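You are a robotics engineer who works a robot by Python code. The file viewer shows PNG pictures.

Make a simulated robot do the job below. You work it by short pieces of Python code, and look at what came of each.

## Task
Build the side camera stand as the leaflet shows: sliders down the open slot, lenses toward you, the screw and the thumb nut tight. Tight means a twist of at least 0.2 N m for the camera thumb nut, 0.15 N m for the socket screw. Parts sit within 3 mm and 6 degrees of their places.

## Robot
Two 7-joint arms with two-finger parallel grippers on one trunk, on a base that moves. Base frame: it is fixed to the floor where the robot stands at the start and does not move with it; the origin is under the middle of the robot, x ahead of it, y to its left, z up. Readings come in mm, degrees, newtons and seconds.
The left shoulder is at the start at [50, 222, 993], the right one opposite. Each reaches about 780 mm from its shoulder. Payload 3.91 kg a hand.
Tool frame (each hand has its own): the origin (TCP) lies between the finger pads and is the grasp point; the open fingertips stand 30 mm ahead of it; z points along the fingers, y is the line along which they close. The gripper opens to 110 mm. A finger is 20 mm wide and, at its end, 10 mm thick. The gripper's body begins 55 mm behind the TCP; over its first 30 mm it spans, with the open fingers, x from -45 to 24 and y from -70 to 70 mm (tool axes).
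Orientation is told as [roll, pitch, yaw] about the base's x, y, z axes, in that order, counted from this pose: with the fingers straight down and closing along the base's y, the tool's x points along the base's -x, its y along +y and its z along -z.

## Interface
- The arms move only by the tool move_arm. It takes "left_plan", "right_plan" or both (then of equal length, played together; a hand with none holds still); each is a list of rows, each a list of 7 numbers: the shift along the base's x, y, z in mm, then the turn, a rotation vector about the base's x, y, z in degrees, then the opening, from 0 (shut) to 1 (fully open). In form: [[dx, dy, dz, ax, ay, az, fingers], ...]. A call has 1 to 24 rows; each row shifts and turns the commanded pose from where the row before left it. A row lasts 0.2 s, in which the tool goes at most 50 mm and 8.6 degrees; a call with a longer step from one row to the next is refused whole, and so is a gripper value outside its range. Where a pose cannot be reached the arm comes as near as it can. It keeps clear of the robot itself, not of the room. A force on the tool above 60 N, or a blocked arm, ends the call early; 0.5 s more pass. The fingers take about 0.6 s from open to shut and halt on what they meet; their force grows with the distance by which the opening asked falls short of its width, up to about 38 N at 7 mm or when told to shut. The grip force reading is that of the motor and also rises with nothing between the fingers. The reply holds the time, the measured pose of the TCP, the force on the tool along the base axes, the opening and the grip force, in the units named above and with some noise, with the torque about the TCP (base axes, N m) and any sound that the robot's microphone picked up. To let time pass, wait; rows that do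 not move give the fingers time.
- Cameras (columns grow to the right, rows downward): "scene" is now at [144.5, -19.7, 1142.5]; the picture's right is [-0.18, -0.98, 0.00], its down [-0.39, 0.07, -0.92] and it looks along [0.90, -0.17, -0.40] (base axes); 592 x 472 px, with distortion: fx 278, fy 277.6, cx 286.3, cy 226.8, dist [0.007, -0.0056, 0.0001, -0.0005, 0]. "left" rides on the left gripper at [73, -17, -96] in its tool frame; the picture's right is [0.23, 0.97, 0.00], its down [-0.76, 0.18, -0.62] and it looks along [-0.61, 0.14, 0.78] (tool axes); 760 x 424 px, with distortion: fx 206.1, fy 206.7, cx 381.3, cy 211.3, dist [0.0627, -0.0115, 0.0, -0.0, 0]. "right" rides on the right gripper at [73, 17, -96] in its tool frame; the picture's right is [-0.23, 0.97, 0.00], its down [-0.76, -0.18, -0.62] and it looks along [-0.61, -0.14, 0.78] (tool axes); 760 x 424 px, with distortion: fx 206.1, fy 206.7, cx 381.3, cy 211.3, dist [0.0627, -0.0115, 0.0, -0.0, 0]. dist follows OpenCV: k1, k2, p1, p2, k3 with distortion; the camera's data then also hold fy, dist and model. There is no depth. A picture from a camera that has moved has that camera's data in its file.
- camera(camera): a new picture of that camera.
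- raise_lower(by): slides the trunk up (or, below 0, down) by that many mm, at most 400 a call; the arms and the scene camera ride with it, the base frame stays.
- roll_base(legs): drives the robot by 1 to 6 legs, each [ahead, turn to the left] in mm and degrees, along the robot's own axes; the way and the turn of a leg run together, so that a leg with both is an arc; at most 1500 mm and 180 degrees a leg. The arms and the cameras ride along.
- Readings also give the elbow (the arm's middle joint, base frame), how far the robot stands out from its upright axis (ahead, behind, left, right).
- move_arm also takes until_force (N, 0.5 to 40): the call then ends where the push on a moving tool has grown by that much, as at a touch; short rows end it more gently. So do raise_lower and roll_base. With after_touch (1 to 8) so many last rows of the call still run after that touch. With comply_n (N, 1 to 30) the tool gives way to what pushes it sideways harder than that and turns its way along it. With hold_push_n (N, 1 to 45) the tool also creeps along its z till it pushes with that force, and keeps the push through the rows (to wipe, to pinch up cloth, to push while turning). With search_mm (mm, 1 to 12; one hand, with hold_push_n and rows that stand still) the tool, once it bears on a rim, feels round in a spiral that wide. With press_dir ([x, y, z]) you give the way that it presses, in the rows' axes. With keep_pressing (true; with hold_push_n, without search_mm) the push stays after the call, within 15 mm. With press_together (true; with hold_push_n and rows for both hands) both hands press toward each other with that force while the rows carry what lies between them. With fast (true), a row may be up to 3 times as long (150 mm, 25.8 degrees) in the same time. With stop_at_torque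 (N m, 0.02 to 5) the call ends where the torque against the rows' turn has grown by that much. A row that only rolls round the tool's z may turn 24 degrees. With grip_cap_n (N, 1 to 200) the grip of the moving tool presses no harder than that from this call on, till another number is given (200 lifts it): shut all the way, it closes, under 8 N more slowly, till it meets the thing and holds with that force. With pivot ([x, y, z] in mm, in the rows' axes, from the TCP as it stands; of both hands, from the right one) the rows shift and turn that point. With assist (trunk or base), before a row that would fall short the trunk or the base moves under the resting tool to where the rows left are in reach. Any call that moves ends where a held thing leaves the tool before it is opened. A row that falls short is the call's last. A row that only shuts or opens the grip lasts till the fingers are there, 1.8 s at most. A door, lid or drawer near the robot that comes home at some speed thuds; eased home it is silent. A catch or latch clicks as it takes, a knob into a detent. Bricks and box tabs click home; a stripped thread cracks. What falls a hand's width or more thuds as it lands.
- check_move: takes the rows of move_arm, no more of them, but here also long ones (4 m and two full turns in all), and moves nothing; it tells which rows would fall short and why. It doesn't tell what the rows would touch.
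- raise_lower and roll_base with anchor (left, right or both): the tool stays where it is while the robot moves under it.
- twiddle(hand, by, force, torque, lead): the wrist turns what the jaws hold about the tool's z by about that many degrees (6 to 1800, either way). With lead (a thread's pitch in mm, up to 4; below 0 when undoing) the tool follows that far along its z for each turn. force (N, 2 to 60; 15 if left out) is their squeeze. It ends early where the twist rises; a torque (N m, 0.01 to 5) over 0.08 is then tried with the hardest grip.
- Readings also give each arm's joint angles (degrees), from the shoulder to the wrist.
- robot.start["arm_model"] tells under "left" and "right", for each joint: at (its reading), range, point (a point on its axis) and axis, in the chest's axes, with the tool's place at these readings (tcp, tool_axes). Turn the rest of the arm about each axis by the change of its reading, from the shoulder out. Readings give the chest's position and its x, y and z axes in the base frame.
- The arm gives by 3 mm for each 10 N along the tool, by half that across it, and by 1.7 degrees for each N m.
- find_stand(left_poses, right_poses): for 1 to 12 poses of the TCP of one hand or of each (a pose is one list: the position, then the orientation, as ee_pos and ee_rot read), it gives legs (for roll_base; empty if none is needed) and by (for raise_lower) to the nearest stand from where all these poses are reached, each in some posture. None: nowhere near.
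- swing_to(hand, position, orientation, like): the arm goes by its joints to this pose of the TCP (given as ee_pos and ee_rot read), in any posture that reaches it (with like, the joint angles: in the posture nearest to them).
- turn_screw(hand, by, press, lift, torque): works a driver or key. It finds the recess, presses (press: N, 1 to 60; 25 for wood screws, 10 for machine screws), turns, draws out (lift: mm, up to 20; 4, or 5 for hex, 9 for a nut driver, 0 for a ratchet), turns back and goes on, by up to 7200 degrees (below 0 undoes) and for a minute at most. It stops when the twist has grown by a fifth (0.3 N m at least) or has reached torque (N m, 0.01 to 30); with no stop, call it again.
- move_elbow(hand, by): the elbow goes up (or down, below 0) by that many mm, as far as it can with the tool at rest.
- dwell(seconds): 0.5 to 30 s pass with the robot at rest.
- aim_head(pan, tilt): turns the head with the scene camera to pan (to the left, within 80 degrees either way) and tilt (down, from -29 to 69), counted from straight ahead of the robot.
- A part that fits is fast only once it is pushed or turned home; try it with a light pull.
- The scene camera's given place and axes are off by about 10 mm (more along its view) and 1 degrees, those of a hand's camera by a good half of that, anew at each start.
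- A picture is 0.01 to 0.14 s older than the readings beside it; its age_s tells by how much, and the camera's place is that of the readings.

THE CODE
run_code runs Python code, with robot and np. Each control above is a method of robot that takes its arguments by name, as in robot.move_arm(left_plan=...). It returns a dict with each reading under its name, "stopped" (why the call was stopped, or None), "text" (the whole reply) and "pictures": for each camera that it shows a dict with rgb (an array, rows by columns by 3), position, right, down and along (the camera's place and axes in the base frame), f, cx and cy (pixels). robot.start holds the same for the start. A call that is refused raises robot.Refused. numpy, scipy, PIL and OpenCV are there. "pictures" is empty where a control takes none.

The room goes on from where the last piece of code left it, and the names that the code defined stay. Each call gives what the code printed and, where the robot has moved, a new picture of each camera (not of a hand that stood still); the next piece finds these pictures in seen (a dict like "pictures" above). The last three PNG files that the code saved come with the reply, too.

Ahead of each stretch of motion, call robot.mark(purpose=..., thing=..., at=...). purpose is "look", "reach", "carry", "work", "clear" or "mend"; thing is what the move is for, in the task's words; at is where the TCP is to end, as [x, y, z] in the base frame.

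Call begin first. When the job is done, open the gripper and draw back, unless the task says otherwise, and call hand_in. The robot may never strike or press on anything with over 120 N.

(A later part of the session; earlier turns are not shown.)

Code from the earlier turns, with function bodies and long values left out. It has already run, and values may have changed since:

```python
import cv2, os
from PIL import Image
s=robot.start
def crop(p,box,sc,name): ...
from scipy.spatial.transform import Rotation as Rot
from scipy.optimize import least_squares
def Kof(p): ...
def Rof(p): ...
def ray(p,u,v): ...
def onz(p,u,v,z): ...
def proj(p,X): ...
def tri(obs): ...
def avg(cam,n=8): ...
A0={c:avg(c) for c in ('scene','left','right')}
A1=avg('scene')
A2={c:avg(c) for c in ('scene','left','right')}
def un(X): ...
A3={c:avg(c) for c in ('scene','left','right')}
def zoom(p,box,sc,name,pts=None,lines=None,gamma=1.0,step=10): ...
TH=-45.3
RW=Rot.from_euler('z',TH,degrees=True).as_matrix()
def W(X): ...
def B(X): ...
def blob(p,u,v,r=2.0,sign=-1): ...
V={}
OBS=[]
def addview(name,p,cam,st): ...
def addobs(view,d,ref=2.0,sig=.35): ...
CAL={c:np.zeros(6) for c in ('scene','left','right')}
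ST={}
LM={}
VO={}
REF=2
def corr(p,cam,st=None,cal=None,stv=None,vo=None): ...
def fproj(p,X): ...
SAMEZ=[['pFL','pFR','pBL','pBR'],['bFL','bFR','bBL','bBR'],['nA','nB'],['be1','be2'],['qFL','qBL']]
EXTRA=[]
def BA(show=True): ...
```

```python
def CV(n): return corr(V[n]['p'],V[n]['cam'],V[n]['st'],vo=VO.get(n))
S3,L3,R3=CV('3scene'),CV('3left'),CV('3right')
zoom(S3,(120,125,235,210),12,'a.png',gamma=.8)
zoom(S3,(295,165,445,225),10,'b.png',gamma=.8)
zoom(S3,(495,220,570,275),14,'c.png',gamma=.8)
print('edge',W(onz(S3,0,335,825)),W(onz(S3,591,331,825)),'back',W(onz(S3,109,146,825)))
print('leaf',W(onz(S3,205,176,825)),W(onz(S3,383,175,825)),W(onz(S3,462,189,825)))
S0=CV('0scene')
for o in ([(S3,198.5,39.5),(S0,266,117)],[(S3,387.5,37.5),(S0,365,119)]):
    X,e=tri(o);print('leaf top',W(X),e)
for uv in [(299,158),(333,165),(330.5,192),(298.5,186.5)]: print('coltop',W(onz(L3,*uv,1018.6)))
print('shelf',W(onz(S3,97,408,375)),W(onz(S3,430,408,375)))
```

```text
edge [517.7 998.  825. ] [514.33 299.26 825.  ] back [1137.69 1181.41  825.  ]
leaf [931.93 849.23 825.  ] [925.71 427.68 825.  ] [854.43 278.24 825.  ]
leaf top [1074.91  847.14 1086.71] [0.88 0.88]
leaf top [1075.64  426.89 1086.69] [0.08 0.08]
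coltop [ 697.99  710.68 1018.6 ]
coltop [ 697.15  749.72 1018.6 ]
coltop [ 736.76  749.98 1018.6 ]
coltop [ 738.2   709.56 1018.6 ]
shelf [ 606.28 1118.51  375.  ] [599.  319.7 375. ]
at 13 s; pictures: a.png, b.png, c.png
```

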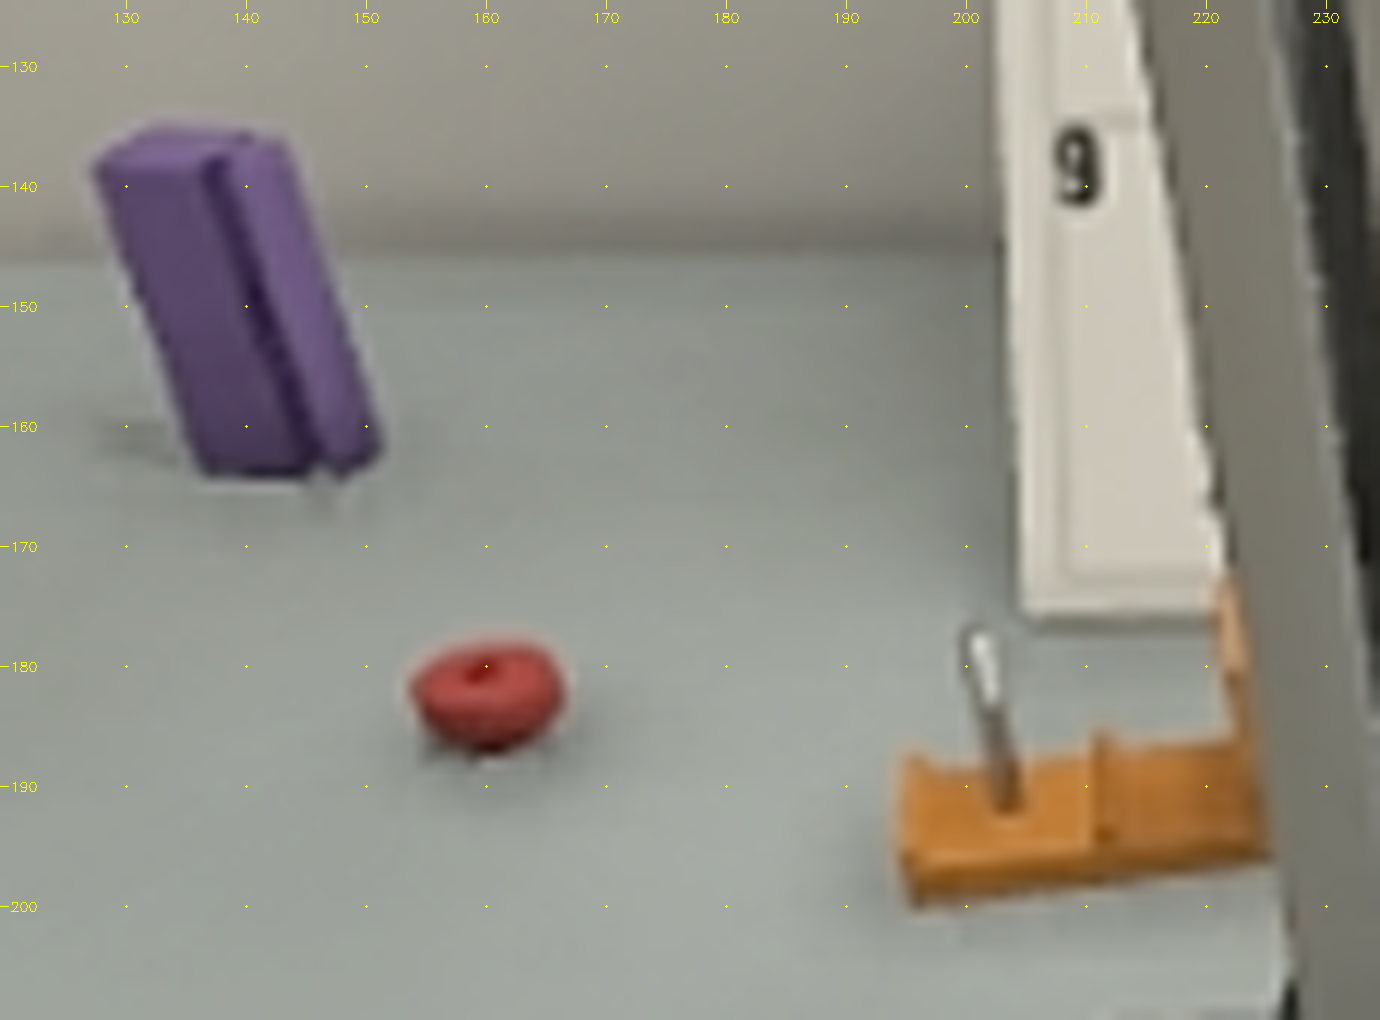

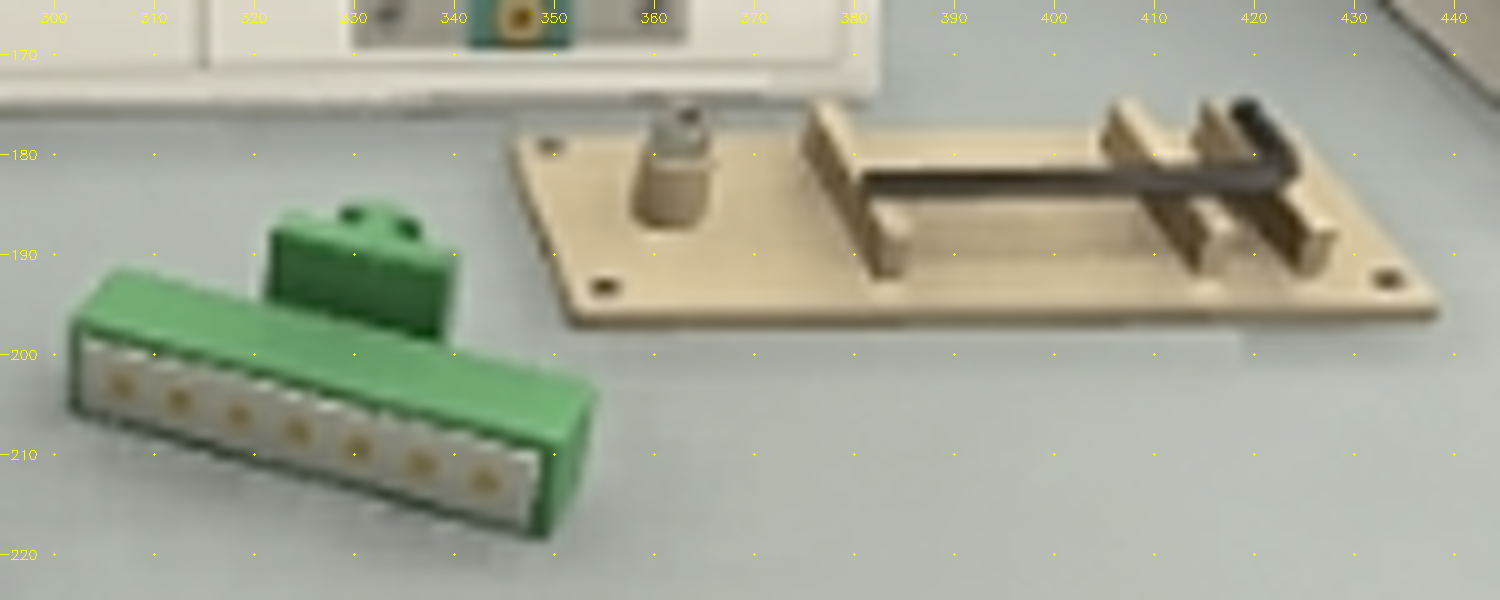

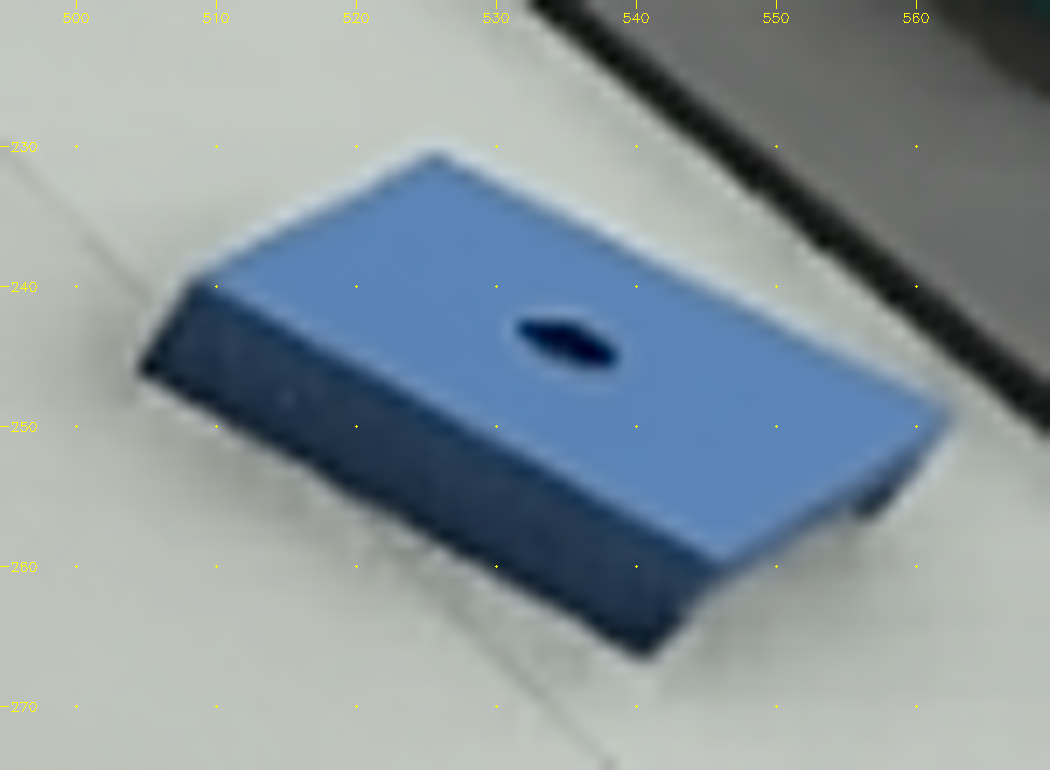

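```python
def T(n,*o):
    X,e=tri(o);print(n,W(X),e);return W(X)
def Z(n,p,z,*uvs):
    r=np.array([W(onz(p,u,v,z)) for u,v in uvs]);print(n,r.tolist().__class__(np.round(r,1).tolist()));return r
T('g topFR',(S3,349.6,209.3),(R3,424.8,209.3),(L3,230.5,121.5))
T('g topBR',(S3,354.3,203.3),(R3,421.7,216),(L3,226.5,130.3))
T('g topFL',(S3,301.5,196.5),(R3,460.2,217))
T('g topBL',(S3,306.7,191.2),(R3,456.5,223.7))
T('g botFR',(S3,349.3,218.7),(R3,423.5,204.3),(L3,236.5,118.3))
T('g plate FR',(S3,338.8,191.6),(R3,433.3,222.3),(L3,240,146))
T('g plate FL',(S3,321.7,187.7),(R3,446.5,225.3))
T('g T back',(S3,333.5,185),(R3,438.5,229.8))
T('screw',(S3,363.2,176.3),(R3,412.4,245))
T('stud',(S3,201,177),(L3,375.1,199.3))
T('purple top FL',(S3,127.3,138.5),(R3,637.3,262.3))
Z('purple bot',S3,825,(136,164.2),(145,164.4),(148,164.5),(151.5,162))
Z('purple bot',R3,825,(613.5,242.7),(604,244),(598,246))
Z('orange',S3,825,(195.5,200.2),(225,196.3))
Z('orange',L3,825,(383.5,184.6),(356,184))
Z('orange top',L3,865,(357.8,192.5),(358.3,205.5),(355,205.5),(354.7,192.5),(349.7,196),(350,201.7))
Z('blue',S3,836.2,(508.6,239.3),(525.7,230.3),(562.7,248.8),(546.3,259.8),(535,244))
Z('cam',L3,848.5,(486.6,140.2),(482,153.4),(434.2,154),(437,140.5))
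Z('cam',R3,848.5,(685.3,129.2),(680.3,142.2),(616,163.6),(618,152))
T('collar FL',(S3,222,223.3),(L3,355,118.3));T('collar FR',(S3,258.5,223),(L3,322,109))
AM=s['arm_model']
def fk(h,q,full=False):
    m=AM[h];R=np.eye(3);t=np.zeros(3);pts=[];axs=[]
    for i in range(7):
        a=np.array(m['axis'][i]);a=a/np.linalg.norm(a);p=np.array(m['point'][i])
        pts.append(R@p+t);axs.append(R@a)
        th=np.radians(q[i]-m['at'][i]);K=np.array([[0,-a[2],a[1]],[a[2],0,-a[0]],[-a[1],a[0],0]])
        Ri=np.eye(3)+np.sin(th)*K+(1-np.cos(th))*K@K
        t=t+R@(p-Ri@p);R=R@Ri
    out=(R@np.array(m['tcp'])+t,R@np.array(m['tool_axes']).T)
    return out+(np.array(pts),np.array(axs)) if full else out
print(fk('left',np.zeros(7),True));print(fk('right',np.zeros(7),True))
```

```text
g topFR [751.62 540.28 843.93] [0.93 0.53 0.59]
g topBR [770.04 529.6  845.17] [0.42 0.31 0.32]
g topFL [796.65 626.03 844.91] [0.7 0.7]
g topBL [816.01 615.44 846.33] [0.26 0.26]
g botFR [751.38 539.47 823.25] [0.22 0.53 0.49]
g plate FR [787.15 556.24 859.61] [1.22 1.52 0.35]
g plate FL [802.14 587.43 861.02] [0.34 0.34]
g T back [809.49 565.02 863.75] [1.16 1.16]
screw [867.23 491.57 851.62] [0.08 0.08]
stud [839.98 828.42 868.13] [0.27 0.27]
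purple top FL [1007.79 1045.18  891.39] [0.48 0.48]
purple bot [[1004.5, 1044.3, 825.0], [1002.6, 1020.3, 825.0], [1001.8, 1012.2, 825.0], [1017.3, 1009.1, 825.0]]
purple bot [[1006.5, 1043.8, 825.0], [1007.3, 1021.8, 825.0], [1013.4, 1009.5, 825.0]]
orange [[821.4, 843.5, 825.0], [835.8, 785.1, 825.0]]
orange [[823.7, 844.2, 825.0], [837.7, 780.5, 825.0]]
orange top [[833.3, 787.9, 865.0], [868.6, 794.9, 865.0], [870.5, 787.5, 865.0], [834.9, 781.2, 865.0], [846.9, 771.8, 865.0], [862.4, 774.7, 865.0]]
blue [[670.7, 301.5, 836.2], [693.5, 258.5, 836.2], [646.6, 234.2, 836.2], [623.1, 277.0, 836.2], [658.5, 268.1, 836.2]]
cam [[668.8, 1008.1, 848.5], [694.2, 1013.9, 848.5], [716.6, 922.6, 848.5], [690.3, 917.1, 848.5]]
cam [[668.7, 1007.8, 848.5], [694.4, 1013.8, 848.5], [716.1, 922.7, 848.5], [689.3, 915.5, 848.5]]
collar FL [683.26 758.07 865.3 ] [0.23 0.23]
collar FR [683.05 701.27 864.76] [1.06 1.06]
(array([  49.89,  222.42, -775.58]), array([[-1.,  0.,  0.],
       [ 0.,  1.,  0.],
       [-0.,  0., -1.]]), array([[  50.  ,  157.8 ,    0.  ],
       [  50.  ,  222.2 ,    0.  ],
       [  49.99,  222.26,  -89.36],
       [  70.02,  222.29, -297.65],
       [  50.08,  222.35, -389.76],
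       [  50.04,  222.32, -585.58],
       [  49.93,  222.32, -640.58]]), array([[ 0., -1.,  0.],
       [ 1.,  0., -0.],
       [ 0., -0.,  1.],
       [ 0., -1., -0.],
       [ 0., -0.,  1.],
       [ 0., -1., -0.],
       [-0., -0.,  1.]]))
(array([  49.81, -221.97, -775.55]), array([[-1., -0.,  0.],
       [-0.,  1.,  0.],
       [-0.,  0., -1.]]), array([[  50.  , -157.8 ,    0.  ],
       [  50.  , -222.2 ,    0.  ],
       [  49.95, -222.2 ,  -89.29],
       [  69.95, -222.13, -297.59],
       [  49.92, -222.18, -389.77],
       [  49.94, -222.12, -585.55],
       [  49.88, -222.05, -640.55]]), array([[ 0., -1.,  0.],
       [-1.,  0., -0.],
       [ 0.,  0., -1.],
       [ 0., -1., -0.],
       [ 0.,  0., -1.],
       [ 0., -1., -0.],
       [ 0.,  0., -1.]]))
at 13 s; pictures: none, as the robot has not moved
```

```python
R0=np.diag([-1.,1,-1])
def Rrpy(rpy): return Rot.from_euler('xyz',rpy,degrees=True).as_matrix()@R0
def rpyR(R): return Rot.from_matrix(R@R0).as_euler('xyz',degrees=True)
def RT(yaw,pitch=0,roll=0): return RW@Rot.from_euler('xyz',[roll,pitch,yaw],degrees=True).as_matrix()@R0
def pose(pw,yaw,pitch=0,roll=0): return B(pw).tolist()+rpyR(RT(yaw,pitch,roll)).tolist()
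def endof(legs,x,y,h):
    for d,a in legs:
        for i in range(100):
            h+=a/200;x+=d/100*np.cos(np.radians(h));y+=d/100*np.sin(np.radians(h));h+=a/200
    return W([x,y,0])[:2],h-TH
for n,kw in dict(a=dict(left_poses=[pose([1017,1033,890],-92)]),b=dict(left_poses=[pose([1017,1033,890],88)]),c=dict(left_poses=[pose([1017,1033,890],88,-30)]),d=dict(left_poses=[pose([1100,1033,890],0)]),
   e=dict(left_poses=[pose([1017,1033,890],-92),pose([700,730,1090],0)],right_poses=[pose([867,491,870],0)]),
   f=dict(left_poses=[pose([950,884,890],0)],right_poses=[pose([950,440,890],0)]),
   g=dict(left_poses=[pose([990,884,890],0)],right_poses=[pose([990,440,890],0)]),
   h=dict(left_poses=[pose([1030,884,890],0)],right_poses=[pose([1030,440,890],0)]),
   i=dict(left_poses=[pose([1130,884,890],0)],right_poses=[pose([1130,440,890],0)])).items():
    try:
        r=robot.find_stand(**kw); print(n,r['legs'],r['by'],endof(r['legs'],608.7,326.1,-45.3) if r['legs'] is not None else None)
    except Exception as e: print(n,e)
```

```text
a [[0.0, 71.6], [237.2, 0.0], [0.0, -131.6]] 100.0 (array([271.24, 887.11]), -60.00000000000021)
b [[0.0, 71.6], [237.2, 0.0], [0.0, -131.6]] 100.0 (array([271.24, 887.11]), -60.00000000000021)
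c [[0.0, 63.4], [167.7, 0.0], [0.0, -123.4]] 0.0 (array([271.45, 811.99]), -60.00000000000017)
d None None None
e None None None
f None None None
g None None None
h None None None
i None None None
at 13 s; pictures: scene
```

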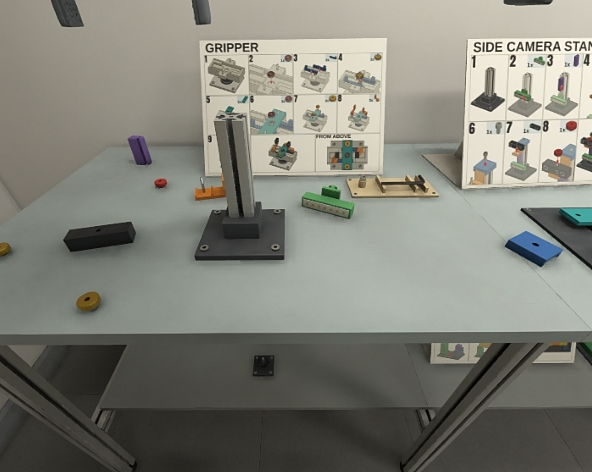

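```python
import time
def fs(n,**kw):
    t=time.time()
    try:
        r=robot.find_stand(**kw); print(n,r['legs'],r['by'],endof(r['legs'],*BASE) if r['legs'] is not None else None,round(time.time()-t,1))
    except Exception as e: print(n,e)
BASE=(608.7,326.1,-45.3)
for x in (820,850,880,900,920,935):
    fs(x,left_poses=[pose([x,884,890],0)],right_poses=[pose([x,440,890],0)])
for y in (500,660,800):
  for x in (1050,1100,1150):
    fs((x,y),left_poses=[pose([x,y,890],-60)])
```

```text
820 [[75.0, 0.0]] 100.0 (array([271.36, 662.04]), 0.0) 0.5
850 [[75.0, 0.0]] 100.0 (array([271.36, 662.04]), 0.0) 0.5
880 None None None 0.5
900 None None None 0.4
920 None None None 0.4
935 None None None 0.4
(1050, 500) [[0.0, -45.0], [106.1, 0.0], [0.0, -45.0]] 100.0 (array([271.39, 587.02]), -89.99999999999834) 0.4
(1100, 500) None None None 0.4
(1150, 500) None None None 0.4
(1050, 660) [[75.0, 0.0], [0.0, -90.0]] 100.0 (array([271.36, 662.04]), -90.00000000000033) 0.4
(1100, 660) None None None 0.4
(1150, 660) None None None 0.3
(1050, 800) [[0.0, 63.4], [167.7, 0.0], [0.0, -153.4]] 100.0 (array([271.45, 811.99]), -89.9999999999997) 0.4
(1100, 800) None None None 0.3
(1150, 800) None None None 0.3
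at 13 s; pictures: scene
```

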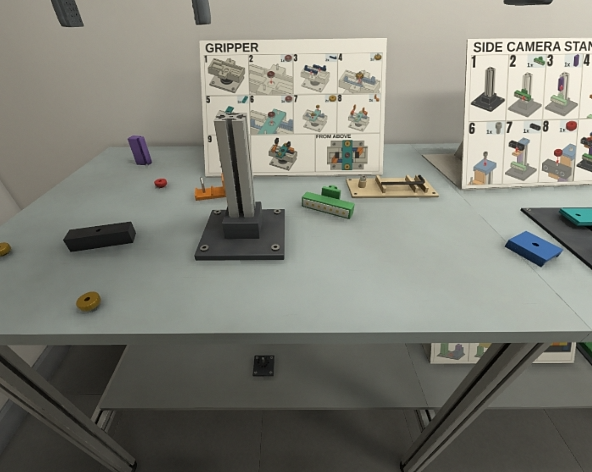

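```python
robot.mark(purpose="look",thing="room between the base and the bench",at=[1019,101,1150])
r=robot.aim_head(pan=0,tilt=69)
A4=avg('scene');print(A4['position'],W(A4['position']))
zoom(A4,(0,0,592,472),2,'a.png',gamma=.6,step=50)
```

```text
[ 683.9  255.8 1072.8] [ 299.23  666.04 1072.8 ]
at 14 s; pictures: scene, a.png
```

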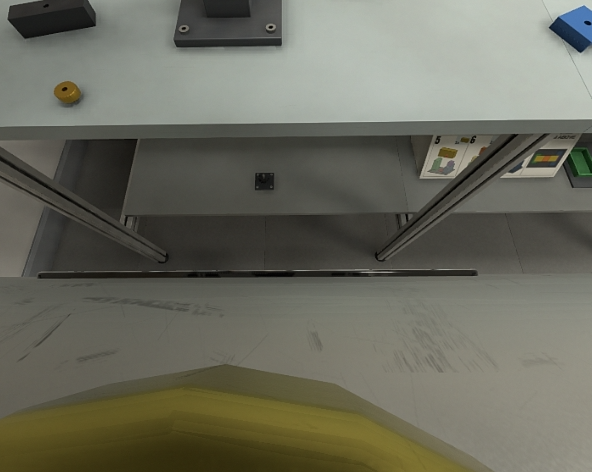

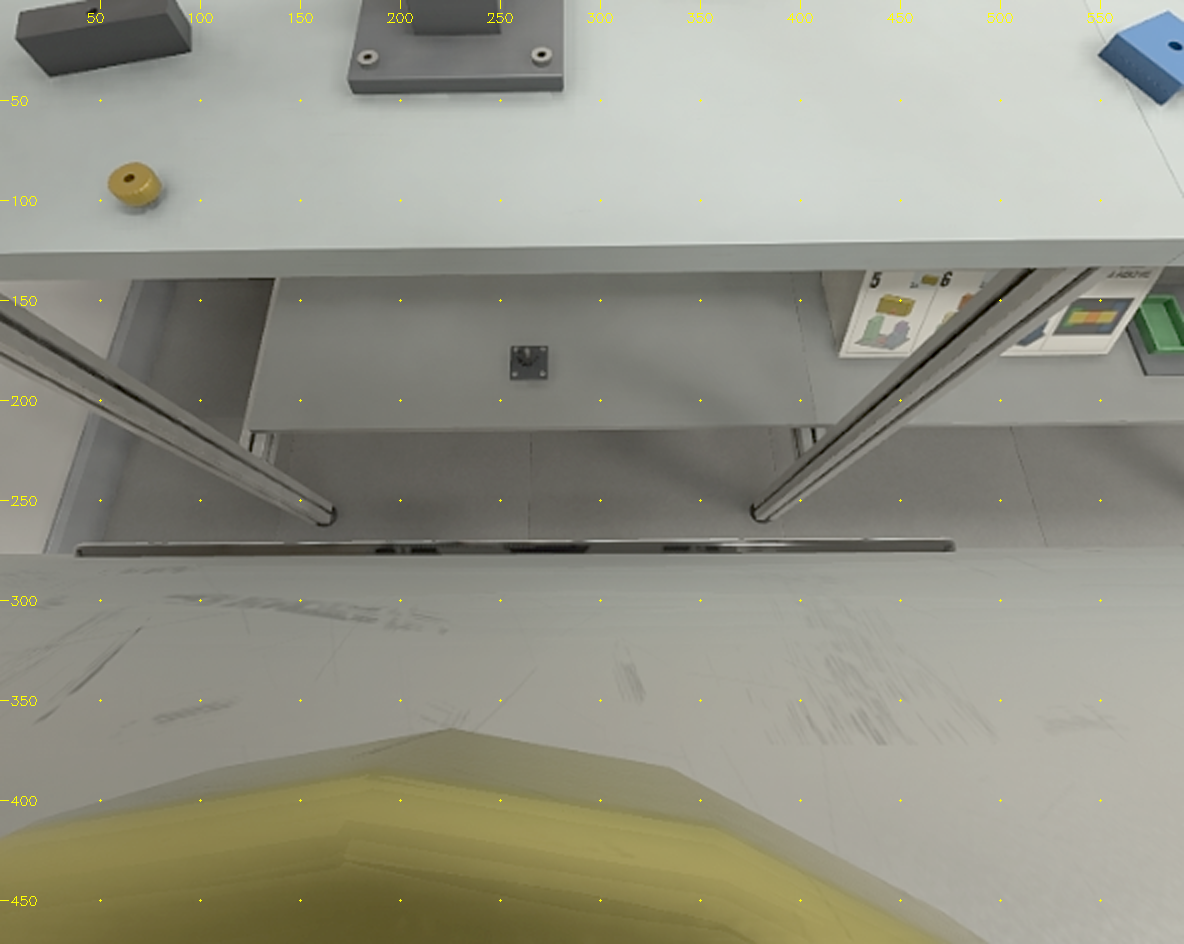

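```python
from scipy.spatial.transform import Slerp
LAST=dict(r)
def upd(r,show=True):
    LAST.update({k:v for k,v in r.items()})
    if show: st(r)
    return r
KNOWN={'stopped','text','time','pictures','trunk travel left (down, up)','robot x, y, heading','stands out','chest position','chest axes','head pan, tilt'}
def st(r=None,hands=('left','right')):
    r=r or LAST
    print('t',r.get('time'),'stopped',r.get('stopped'),'base',W(r['robot x, y, heading'][:2]+[0])[:2] if isinstance(r['robot x, y, heading'],list) else W(np.r_[r['robot x, y, heading'][:2],0])[:2],round(r['robot x, y, heading'][2]-TH,1),'chest',W(r['chest position']),{k:v for k,v in r.items() if k not in KNOWN and not any(k==h+'_'+e for h in('left','right') for e in('ee_pos','ee_rot','wrist_force','moment','finger_gap','grasp_force','joint angles','elbow'))})
    for h in hands:
        print(' ',h[0],'p',W(r[h+'_ee_pos']),'rpy',rpyR(RW.T@Rrpy(r[h+'_ee_rot'])),'F',W(r[h+'_wrist_force']),'M',W(r[h+'_moment']),'gap',r[h+'_finger_gap'],r[h+'_grasp_force'],'\n     q',np.array(r[h+'_joint angles']),'el',W(r[h+'_elbow']))
def cur(h): return W(LAST[h+'_ee_pos']),RW.T@Rrpy(LAST[h+'_ee_rot'])
def RO(yaw,pitch=0,roll=0): return Rot.from_euler('xyz',[roll,pitch,yaw],degrees=True).as_matrix()@R0
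GR={'left':110.,'right':110.}
def row(dp,dr,g): return B(dp).tolist()+B(dr).tolist()+[float(np.clip(g/110,0,1))]
def plan(h,wps,v=35,w=8.0,start=None,n=None,ease=True,smooth=True):
    # wps: list of (pos W, R W or None, gap or None)
    p,R=start or cur(h);g=GR[h];Ps=[np.array(p,float)];Rs=[R];Gs=[g];Ts=[0]
    for a in wps:
        p2=np.array(a[0],float);R2=Rs[-1] if a[1] is None else a[1];g2=Gs[-1] if len(a)<3 or a[2] is None else a[2]
        Ts.append(Ts[-1]+max(np.linalg.norm(p2-Ps[-1])/v,np.degrees(Rot.from_matrix(R2@Rs[-1].T).magnitude())/w,.01));Ps.append(p2);Rs.append(R2);Gs.append(g2)
    Ts=np.array(Ts);Ps=np.array(Ps);sl=Slerp(Ts,Rot.from_matrix(np.array(Rs)))
    m=n or int(np.ceil(Ts[-1]+(1 if ease and Ts[-1]>1.5 else 0)))
    wt=np.ones(m)
    if ease and m>2: wt[0]=wt[-1]=.5
    t=np.r_[0,np.cumsum(wt)]/wt.sum()*Ts[-1];t[-1]=Ts[-1]
    P=np.array([np.interp(t,Ts,Ps[:,i]) for i in range(3)]).T
    if smooth and m>4 and len(wps)>1: P[2:-2]=(P[1:-3]+2*P[2:-2]+P[3:-1])/4
    RR=sl(t);G=np.interp(t,Ts,Gs)
    return [row(P[i+1]-P[i],(RR[i+1]*RR[i].inv()).as_rotvec(degrees=True),G[i+1]) for i in range(m)]
def run(h,rows,show=True,**kw):
    for i in range(0,len(rows),24):
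        r=robot.move_arm(**{h+'_plan':rows[i:i+24]},**kw);upd(r,False);GR[h]=rows[i:i+24][-1][6]*110
        if r['stopped']: break
    if show: st(r,(h,))
    return r
def chk(h,rows):
    if len(rows)>24:
        k=int(np.ceil(len(rows)/24));o=[]
        for i in range(0,len(rows),k):
            a=np.array(rows[i:i+k]);R=Rot.identity()
            for b in a:R=Rot.from_rotvec(b[3:6],degrees=True)*R
            o.append(a[:,:3].sum(0).tolist()+R.as_rotvec(degrees=True).tolist()+[a[-1,6]])
        rows=o
    r=robot.check_move(**{h+'_plan':rows});print(r['text']);return r
def mark(pu,th,pw): robot.mark(purpose=pu,thing=th,at=[float(x) for x in B(pw)])
st()
print(RO(-118,45))
rows=plan('right',[([560,490,1080],RO(-60,20),80),([610,500,1000],RO(-118,45),50)])
print(len(rows));r=chk('right',rows);print(r.keys())
```

```text
t 14.2 stopped None base [196.51 662.04] -0.1 chest [197.83 665.8  993.1 ] {}
  l p [ 645.32  795.28 1149.4 ] rpy [-0.  -0.1 -0.1] F [-0.07  0.07  0.6 ] M [0.03 0.03 0.01] gap 109.9 0.1 
     q [ 137.7   16.7 -104.4   56.2  -51.1  115.2 -137.5] el [ 447.04  959.28 1208.4 ]
  r p [ 490.44  489.35 1156.7 ] rpy [ 0.1 -0.1 -0.1] F [ 0.42  0.29 -0.5 ] M [-0.03 -0.    0.  ] gap 110.0 0.2 
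     q [ -10.8  146.1   56.3   93.3  -28.9  107.6 -130.6] el [ 305.93  291.66 1245.6 ]
[[ 0.33  0.88  0.33]
 [ 0.62 -0.47  0.62]
 [ 0.71  0.   -0.71]]
17
every row is in reach
dict_keys(['stopped', 'text', 'every row is in reach', 'pictures'])
at 14 s; pictures: scene
```

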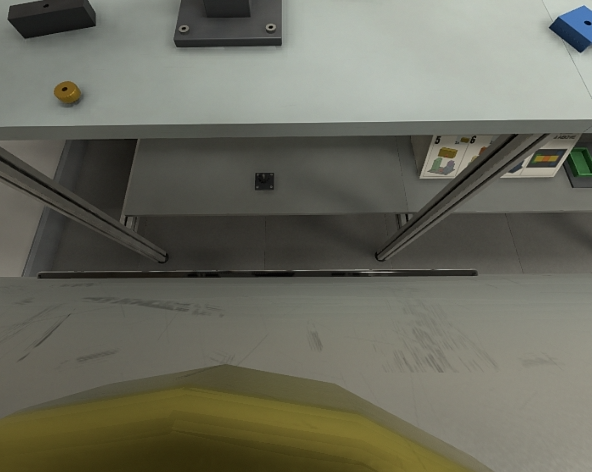

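```python
mark("reach","green light bar (ready pose)",[505,480,1060])
r=robot.aim_head(pan=0,tilt=42);upd(r,False)
r=robot.raise_lower(by=150);upd(r,False)
rows=plan('right',[([505,480,1060],RO(-118,45),50)])
c=chk('right',rows)
if 'every row' in c['text']: run('right',rows)
st()
A5={c:avg(c) for c in ('scene','left','right')}
zoom(A5['right'],(0,0,760,424),2,'a.png',gamma=.7,step=50)
```

```text
every row is in reach
t 21.9 stopped None base [196.51 662.04] -0.1 chest [ 198.89  666.72 1142.7 ] {'right hand out of reach, approached as far as the arm can': 'row 17 (row 17: joint 4 at its end (1 is at the shoulder); short by 4.0 mm and 2.0 degrees)', "right joints allow a turn about the tool's z of": [270.0, -150.0]}
  r p [ 503.92  480.08 1064.8 ] rpy [   0.6   44.3 -116.1] F [ 0.64 -0.49 -1.1 ] M [0.04 0.01 0.01] gap 49.1 0.1 
     q [ 12.1 121.7  -8.6 143.8 -37.6  29.  -40.7] el [ 234.34  189.04 1298.2 ]
t 21.9 stopped None base [196.51 662.04] -0.1 chest [ 198.89  666.72 1142.7 ] {'right hand out of reach, approached as far as the arm can': 'row 17 (row 17: joint 4 at its end (1 is at the shoulder); short by 4.0 mm and 2.0 degrees)', "right joints allow a turn about the tool's z of": [270.0, -150.0]}
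  l p [ 645.05  793.72 1298.9 ] rpy [-0.  -0.1 -0.1] F [-0.21 -0.35 -0.3 ] M [ 0.06 -0.01  0.  ] gap 109.9 0.1 
     q [ 137.7   16.8 -104.3   56.3  -51.2  115.3 -137.3] el [ 446.84  956.95 1355.2 ]
  r p [ 503.92  480.08 1064.8 ] rpy [   0.6   44.3 -116.1] F [ 0.64 -0.49 -1.1 ] M [0.04 0.01 0.01] gap 49.1 0.1 
     q [ 12.1 121.7  -8.6 143.8 -37.6  29.  -40.7] el [ 234.34  189.04 1298.2 ]
at 22 s; pictures: scene, right, left, a.png
```

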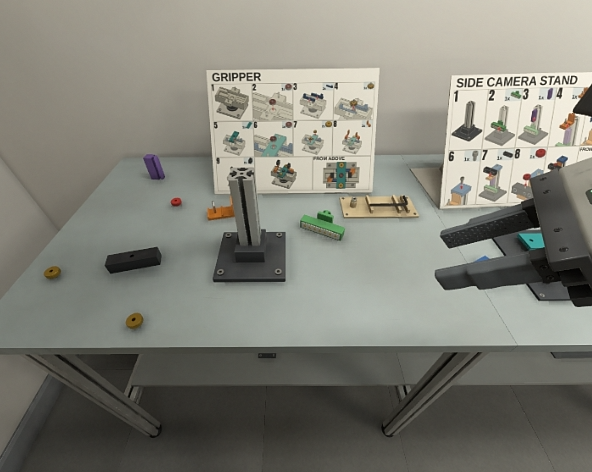

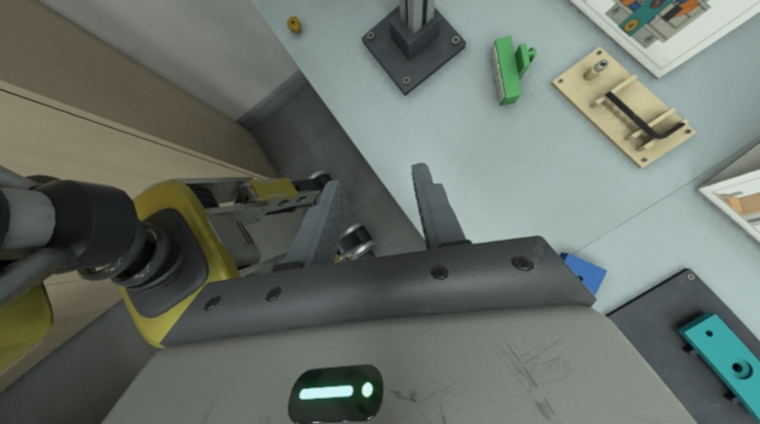

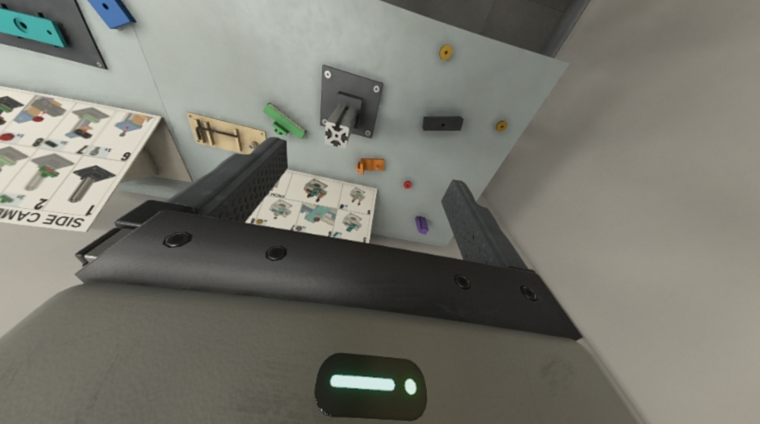

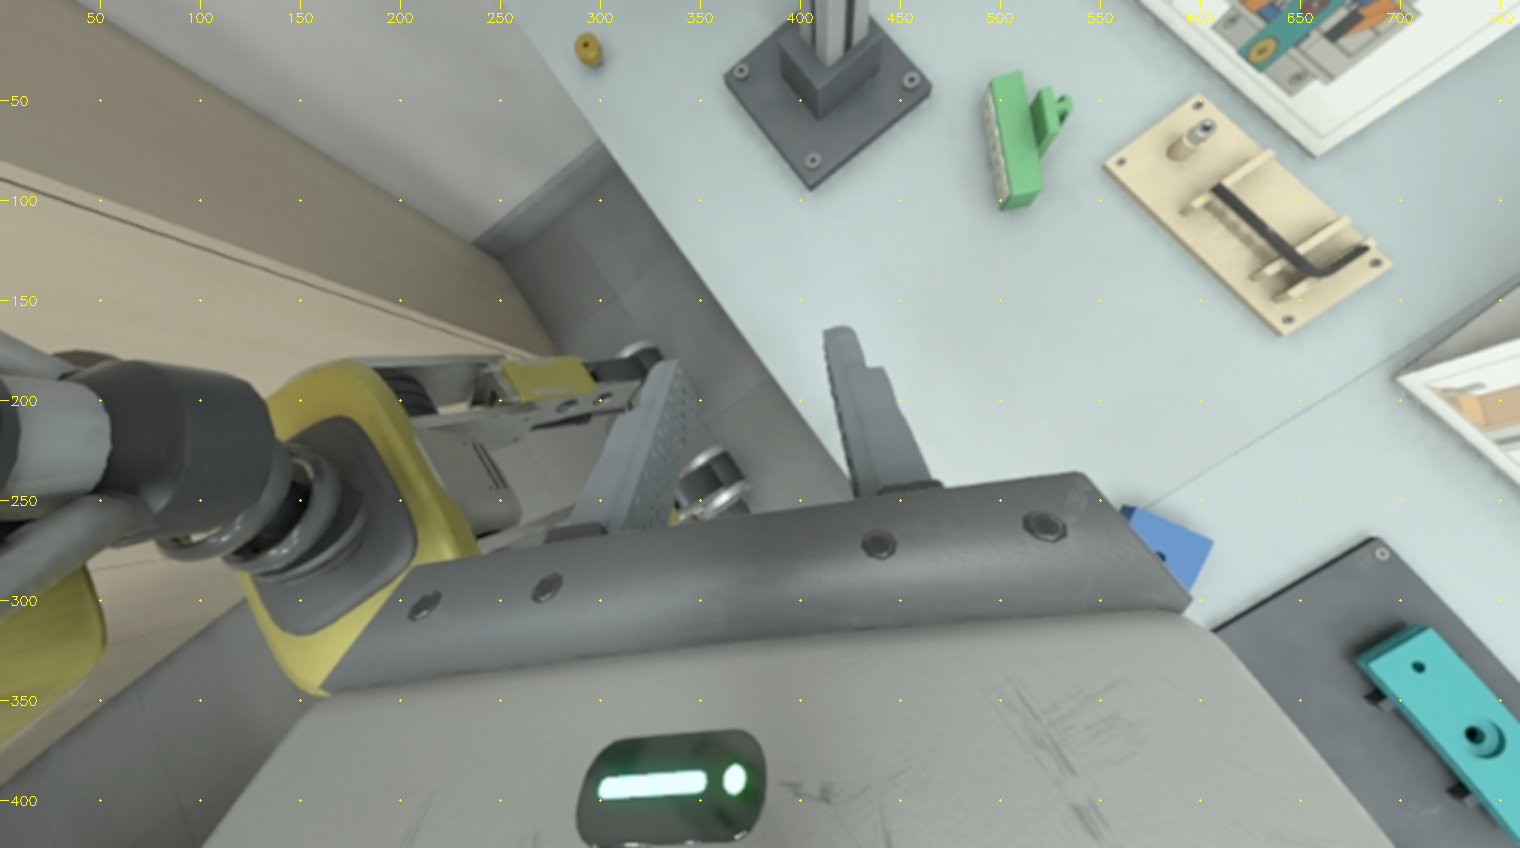

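```python
def autoobs(view,keys,rad=None,sig=.35,tol=2.5,sheet=None):
    # find dark blobs near the predicted places
    q=CV(view);d={}
    for k in keys:
        u,v=fproj(q,LM[k])[0];H_,W_=q['rgb'].shape[:2]
        zc=(LM[k]-q['position'])@q['along']
        if zc<20 or not(10<u<W_-10 and 10<v<H_-10): continue
        rr=max(1.6,(rad or RAD).get(k,3.3)*q['f']/zc)
        u2,v2=blob(q,u,v,rr)
        if np.hypot(u2-u,v2-v)<tol and (u2,v2)!=(u,v): d[k]=(u2,v2,0)
        else: print('skip',view,k)
    addobs(view,d,sig=sig);return d
RAD=dict(col=5,cam=5,nA=5,nB=5,blue=6,red=4.5,be1=6.5,be2=6.5,bFL=4.5,bFR=4.5,bBL=4.5,bBR=4.5,screw=4)
def sheet(views,name,h=9,sc=9):
    tiles=[]
    for o in OBS:
        if o[0] in views:
            im=np.pad(V[o[0]]['p']['rgb'],((20,20),(20,20),(0,0)))
            t=zoom(im,(round(o[2])+20-h,round(o[3])+20-h,round(o[2])+20+h,round(o[3])+20+h),sc,None,pts=[(o[2]+20,o[3]+20)],gamma=.7,step=1000)
            cv2.putText(t,o[0]+' '+o[1],(2,12),0,.42,(255,255,0),1);tiles.append(t)
    while len(tiles)%8: tiles.append(tiles[0]*0)
    Image.fromarray(np.vstack([np.hstack(tiles[i:i+8]) for i in range(0,len(tiles),8)])).save(name)
addview('4scene',A4,'scene',2)
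for c in A5: addview('5'+c,A5[c],c,2)
addobs('3scene',dict(screw=(363.2,176.3,0)));addobs('3right',dict(screw=(412.4,245,0)));LM['screw']=B([867.2,491.6,851.6])
autoobs('4scene',['pFL','pFR','nA'])
autoobs('5scene',['pFL','pFR','pBL','pBR','nA','nB','cam','red','bFL','bFR','bBL','col','screw'])
autoobs('5left',['pFL','pFR','pBL','nA','nB','cam','red','bFL','bFR','col','qBL'][:-1])
autoobs('5right',['pFL','pFR','pBR','nA','bFL','bFR','bBL','bBR','screw','qFL'],tol=3.5)
sheet(['4scene','5scene','5left','5right'],'a.png')
R5=CV('5right')
T('wheelR',(R5,364,237),(R3,394,33));T('wheelL',(R5,324,176),(R3,470,8))
Z('wheels',R5,60,(364,231),(326,174))
zoom(R5,(180,150,400,290),6,'b.png',gamma=.7,step=20)
```

```text
skip 5scene col
skip 5right bFR
skip 5right bBL
skip 5right bBR
skip 5right screw
wheelR [405.   525.8  674.69] [8.64 8.64]
wheelL [415.18 670.81 745.05] [9.24 9.24]
wheels [[287.5, 614.4, 60.0], [293.3, 1019.2, 60.0]]
at 22 s; pictures: a.png, b.png
```

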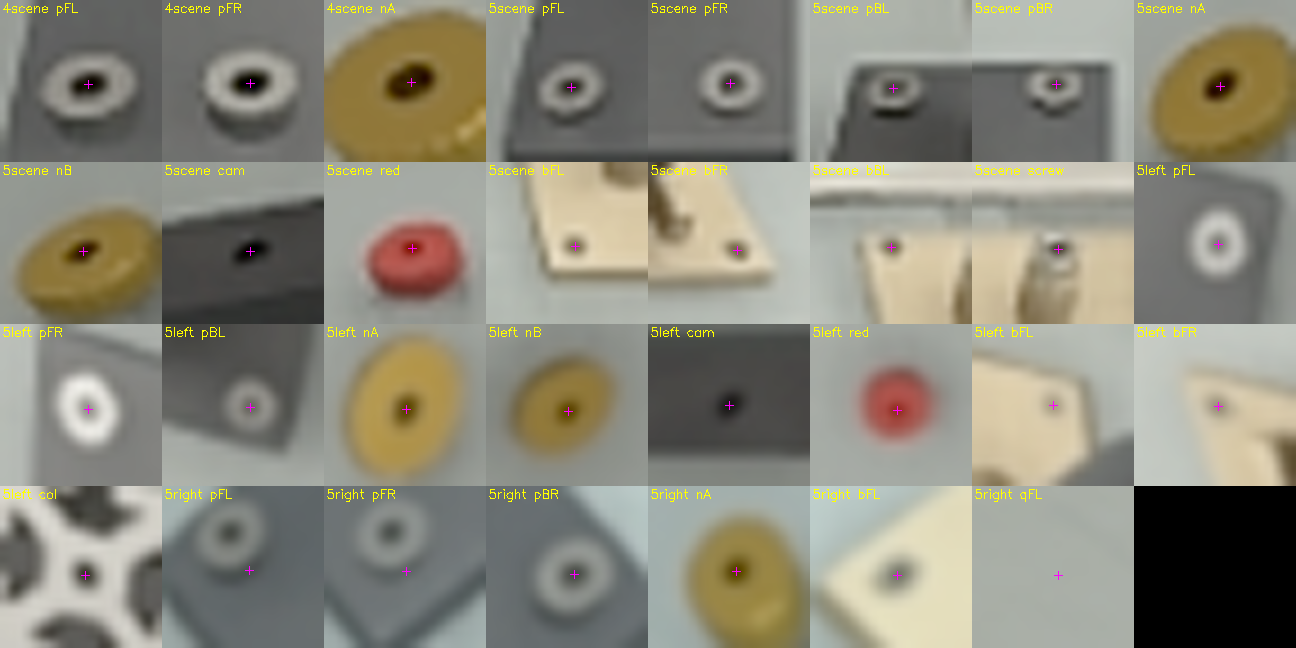

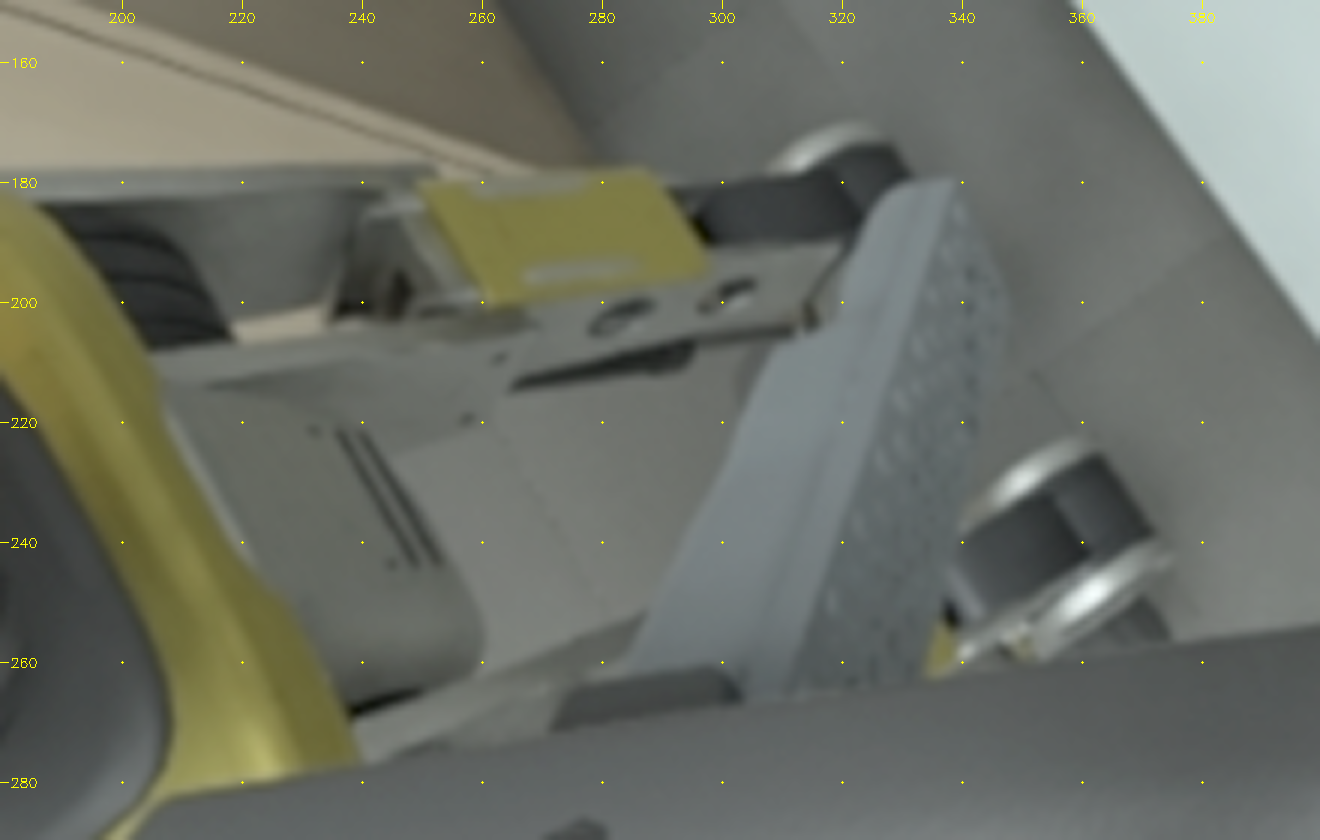

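```python
def delobs(view,keys=None): OBS[:]=[o for o in OBS if not(o[0]==view and (keys is None or o[1] in keys))]
delobs('5right')
addobs('5right',dict(pFL=(370.2,35.3),pFR=(406.4,80),pBR=(455.6,39.8),nA=(292.2,22.2),bFL=(560,80.6,3),bBL=(598.5,52,3),bFR=(643.6,159.7,3),bBR=(687.6,131.3,3),screw=(603.2,63.3,2.5),qFL=(691,276.5,2)))
BA()
R5=CV('5right')
for uv in [(190,178),(220,177),(252,177),(290,178),(322,170)]:
    o,d=ray(R5,*uv);o=W(o);d=W(d);print(o+d*(662+155-o[1])/d[1]-[196.5,662,0])
```

```text
0left rms 0.28 [-0.04 -0.06  0.02 -0.02  0.02 -0.03] []
0right rms 0.13 [ 0.07  0.05  0.03  0.01 -0.03  0.03] []
0scene rms 0.32 [-0.06  0.03 -0.03  0.04  0.    0.01] []
1scene rms 0.36 [ 0.02 -0.03  0.03 -0.02 -0.01 -0.01] []
2left rms 0.25 [ 0.05  0.09  0.05  0.01 -0.06  0.05] []
2right rms 0.22 [-0.05 -0.1   0.04 -0.04  0.   -0.05] []
2scene rms 0.34 [ 0.   -0.01  0.05 -0.   -0.03  0.  ] []
3left rms 0.13 [ 0.13 -0.08 -0.16  0.   -0.04  0.  ] []
3right rms 0.18 [ 0.04  0.02 -0.11 -0.03  0.05  0.12] []
3scene rms 0.15 [ 0.03 -0.07 -0.05  0.01  0.03 -0.  ] []
4scene rms 0.08 [ 0.05  0.03  0.11 -0.01 -0.03  0.02] []
5left rms 0.1 [-0.11  0.14  0.1   0.05  0.03 -0.01] []
5right rms 28.03 [-0.06  0.02  0.01 -0.01 -0.01 -0.14] [('qFL', array([-108.1,   63.4]))]
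5scene rms 0.1 [-0.07 -0.04 -0.1   0.02  0.04 -0.01] []
scene [10.59  2.68 -8.24 -0.84 -0.64  0.4 ] +- [1.17 1.17 0.99 0.1  0.11 0.08]
left [ 5.31  4.78  1.98 -0.01  0.38 -0.69] +- [1.19 1.54 1.43 0.16 0.1  0.12]
right [ 1.69  2.47 -2.71  0.35  0.07 -0.54] +- [0.92 1.1  1.4  0.12 0.08 0.11]
{0: array([-0.41, -2.02,  0.05]), 1: array([-1.06, -3.47,  0.11]), 2: array([0., 0., 0.])}
pFR [659.3  677.51 835.85] +- [1.16 0.63 1.83]
pFL [659.19 789.11 835.93] +- [1.37 0.66 1.83]
pBR [761.09 677.65 835.86] +- [1.37 0.76 1.83]
pBL [760.95 789.26 835.87] +- [1.55 0.8  1.84]
col [ 720.01  733.15 1017.03] +- [1.48 0.9  1.55]
red [889.61 943.8  833.74] +- [2.53 1.17 2.21]
cam [692.72 970.22 846.1 ] +- [2.   0.93 2.03]
nA [561.38 918.02 833.88] +- [1.56 0.84 1.91]
nB [ 665.31 1122.84  833.94] +- [2.26 1.21 1.93]
bFR [839.13 351.71 825.24] +- [1.27 1.51 1.97]
bFL [839.1  515.75 825.29] +- [1.43 1.15 1.97]
bBL [903.45 515.69 825.28] +- [1.66 1.34 1.98]
bBR [903.15 351.12 825.26] +- [1.5  1.73 1.98]
blue [663.54 268.85 833.98] +- [1.01 1.46 1.88]
be1 [643.37 172.99 840.55] +- [1.14 1.56 1.84]
be2 [643.64 102.99 840.51] +- [1.23 1.73 1.84]
qFL [612.63 200.43 825.42] +- [1.15 1.48 1.89]
qBL [774.03 200.23 825.58] +- [1.24 1.75 1.89]
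screw [870.29 495.1  848.99] +- [1.76 1.62 2.28]
[  3.86 155.   808.11]
[ 28.05 155.   761.87]
[ 57.14 155.   696.53]
[100.76 155.   585.86]
[183.76 155.   503.56]
at 22 s; pictures: none, as the robot has not moved
```

```python
delobs('5right',['qFL']);addobs('5right',dict(qBL=(691,276.5,2)));BA(False)
L5,S5=CV('5left'),CV('5scene')
zoom(L5,(345,140,445,245),10,'a.png')
mark("reach","purple spacer (stand within reach)",[731,458,1299])
r=robot.roll_base(legs=[[115,0],[0,-45]]);upd(r,False)
r=robot.aim_head(pan=62,tilt=38);upd(r)
A6={c:avg(c) for c in ('scene','left','right')}
```

```text
t 27.0 stopped None base [314.16 664.78] -46.0 chest [ 315.21  665.99 1143.5 ] {}
  l p [ 718.71  433.12 1299.9 ] rpy [  0.1   0.1 -46. ] F [-0.36  0.92 -0.3 ] M [ 0.01  0.04 -0.02] gap 109.9 0.0 
     q [ 137.7   16.9 -104.2   56.5  -51.3  115.3 -137.3] el [ 695.19  685.02 1356.9 ]
  r p [ 392.63  316.44 1063.7 ] rpy [   0.8   44.3 -162.1] F [-0.21 -0.21  0.  ] M [ 0.01 -0.01  0.02] gap 49.1 0.1 
     q [ 12.2 121.7  -8.6 143.8 -37.6  29.1 -40.8] el [  -2.11  308.08 1298.7 ]
at 27 s; pictures: scene, right, left, a.png
```

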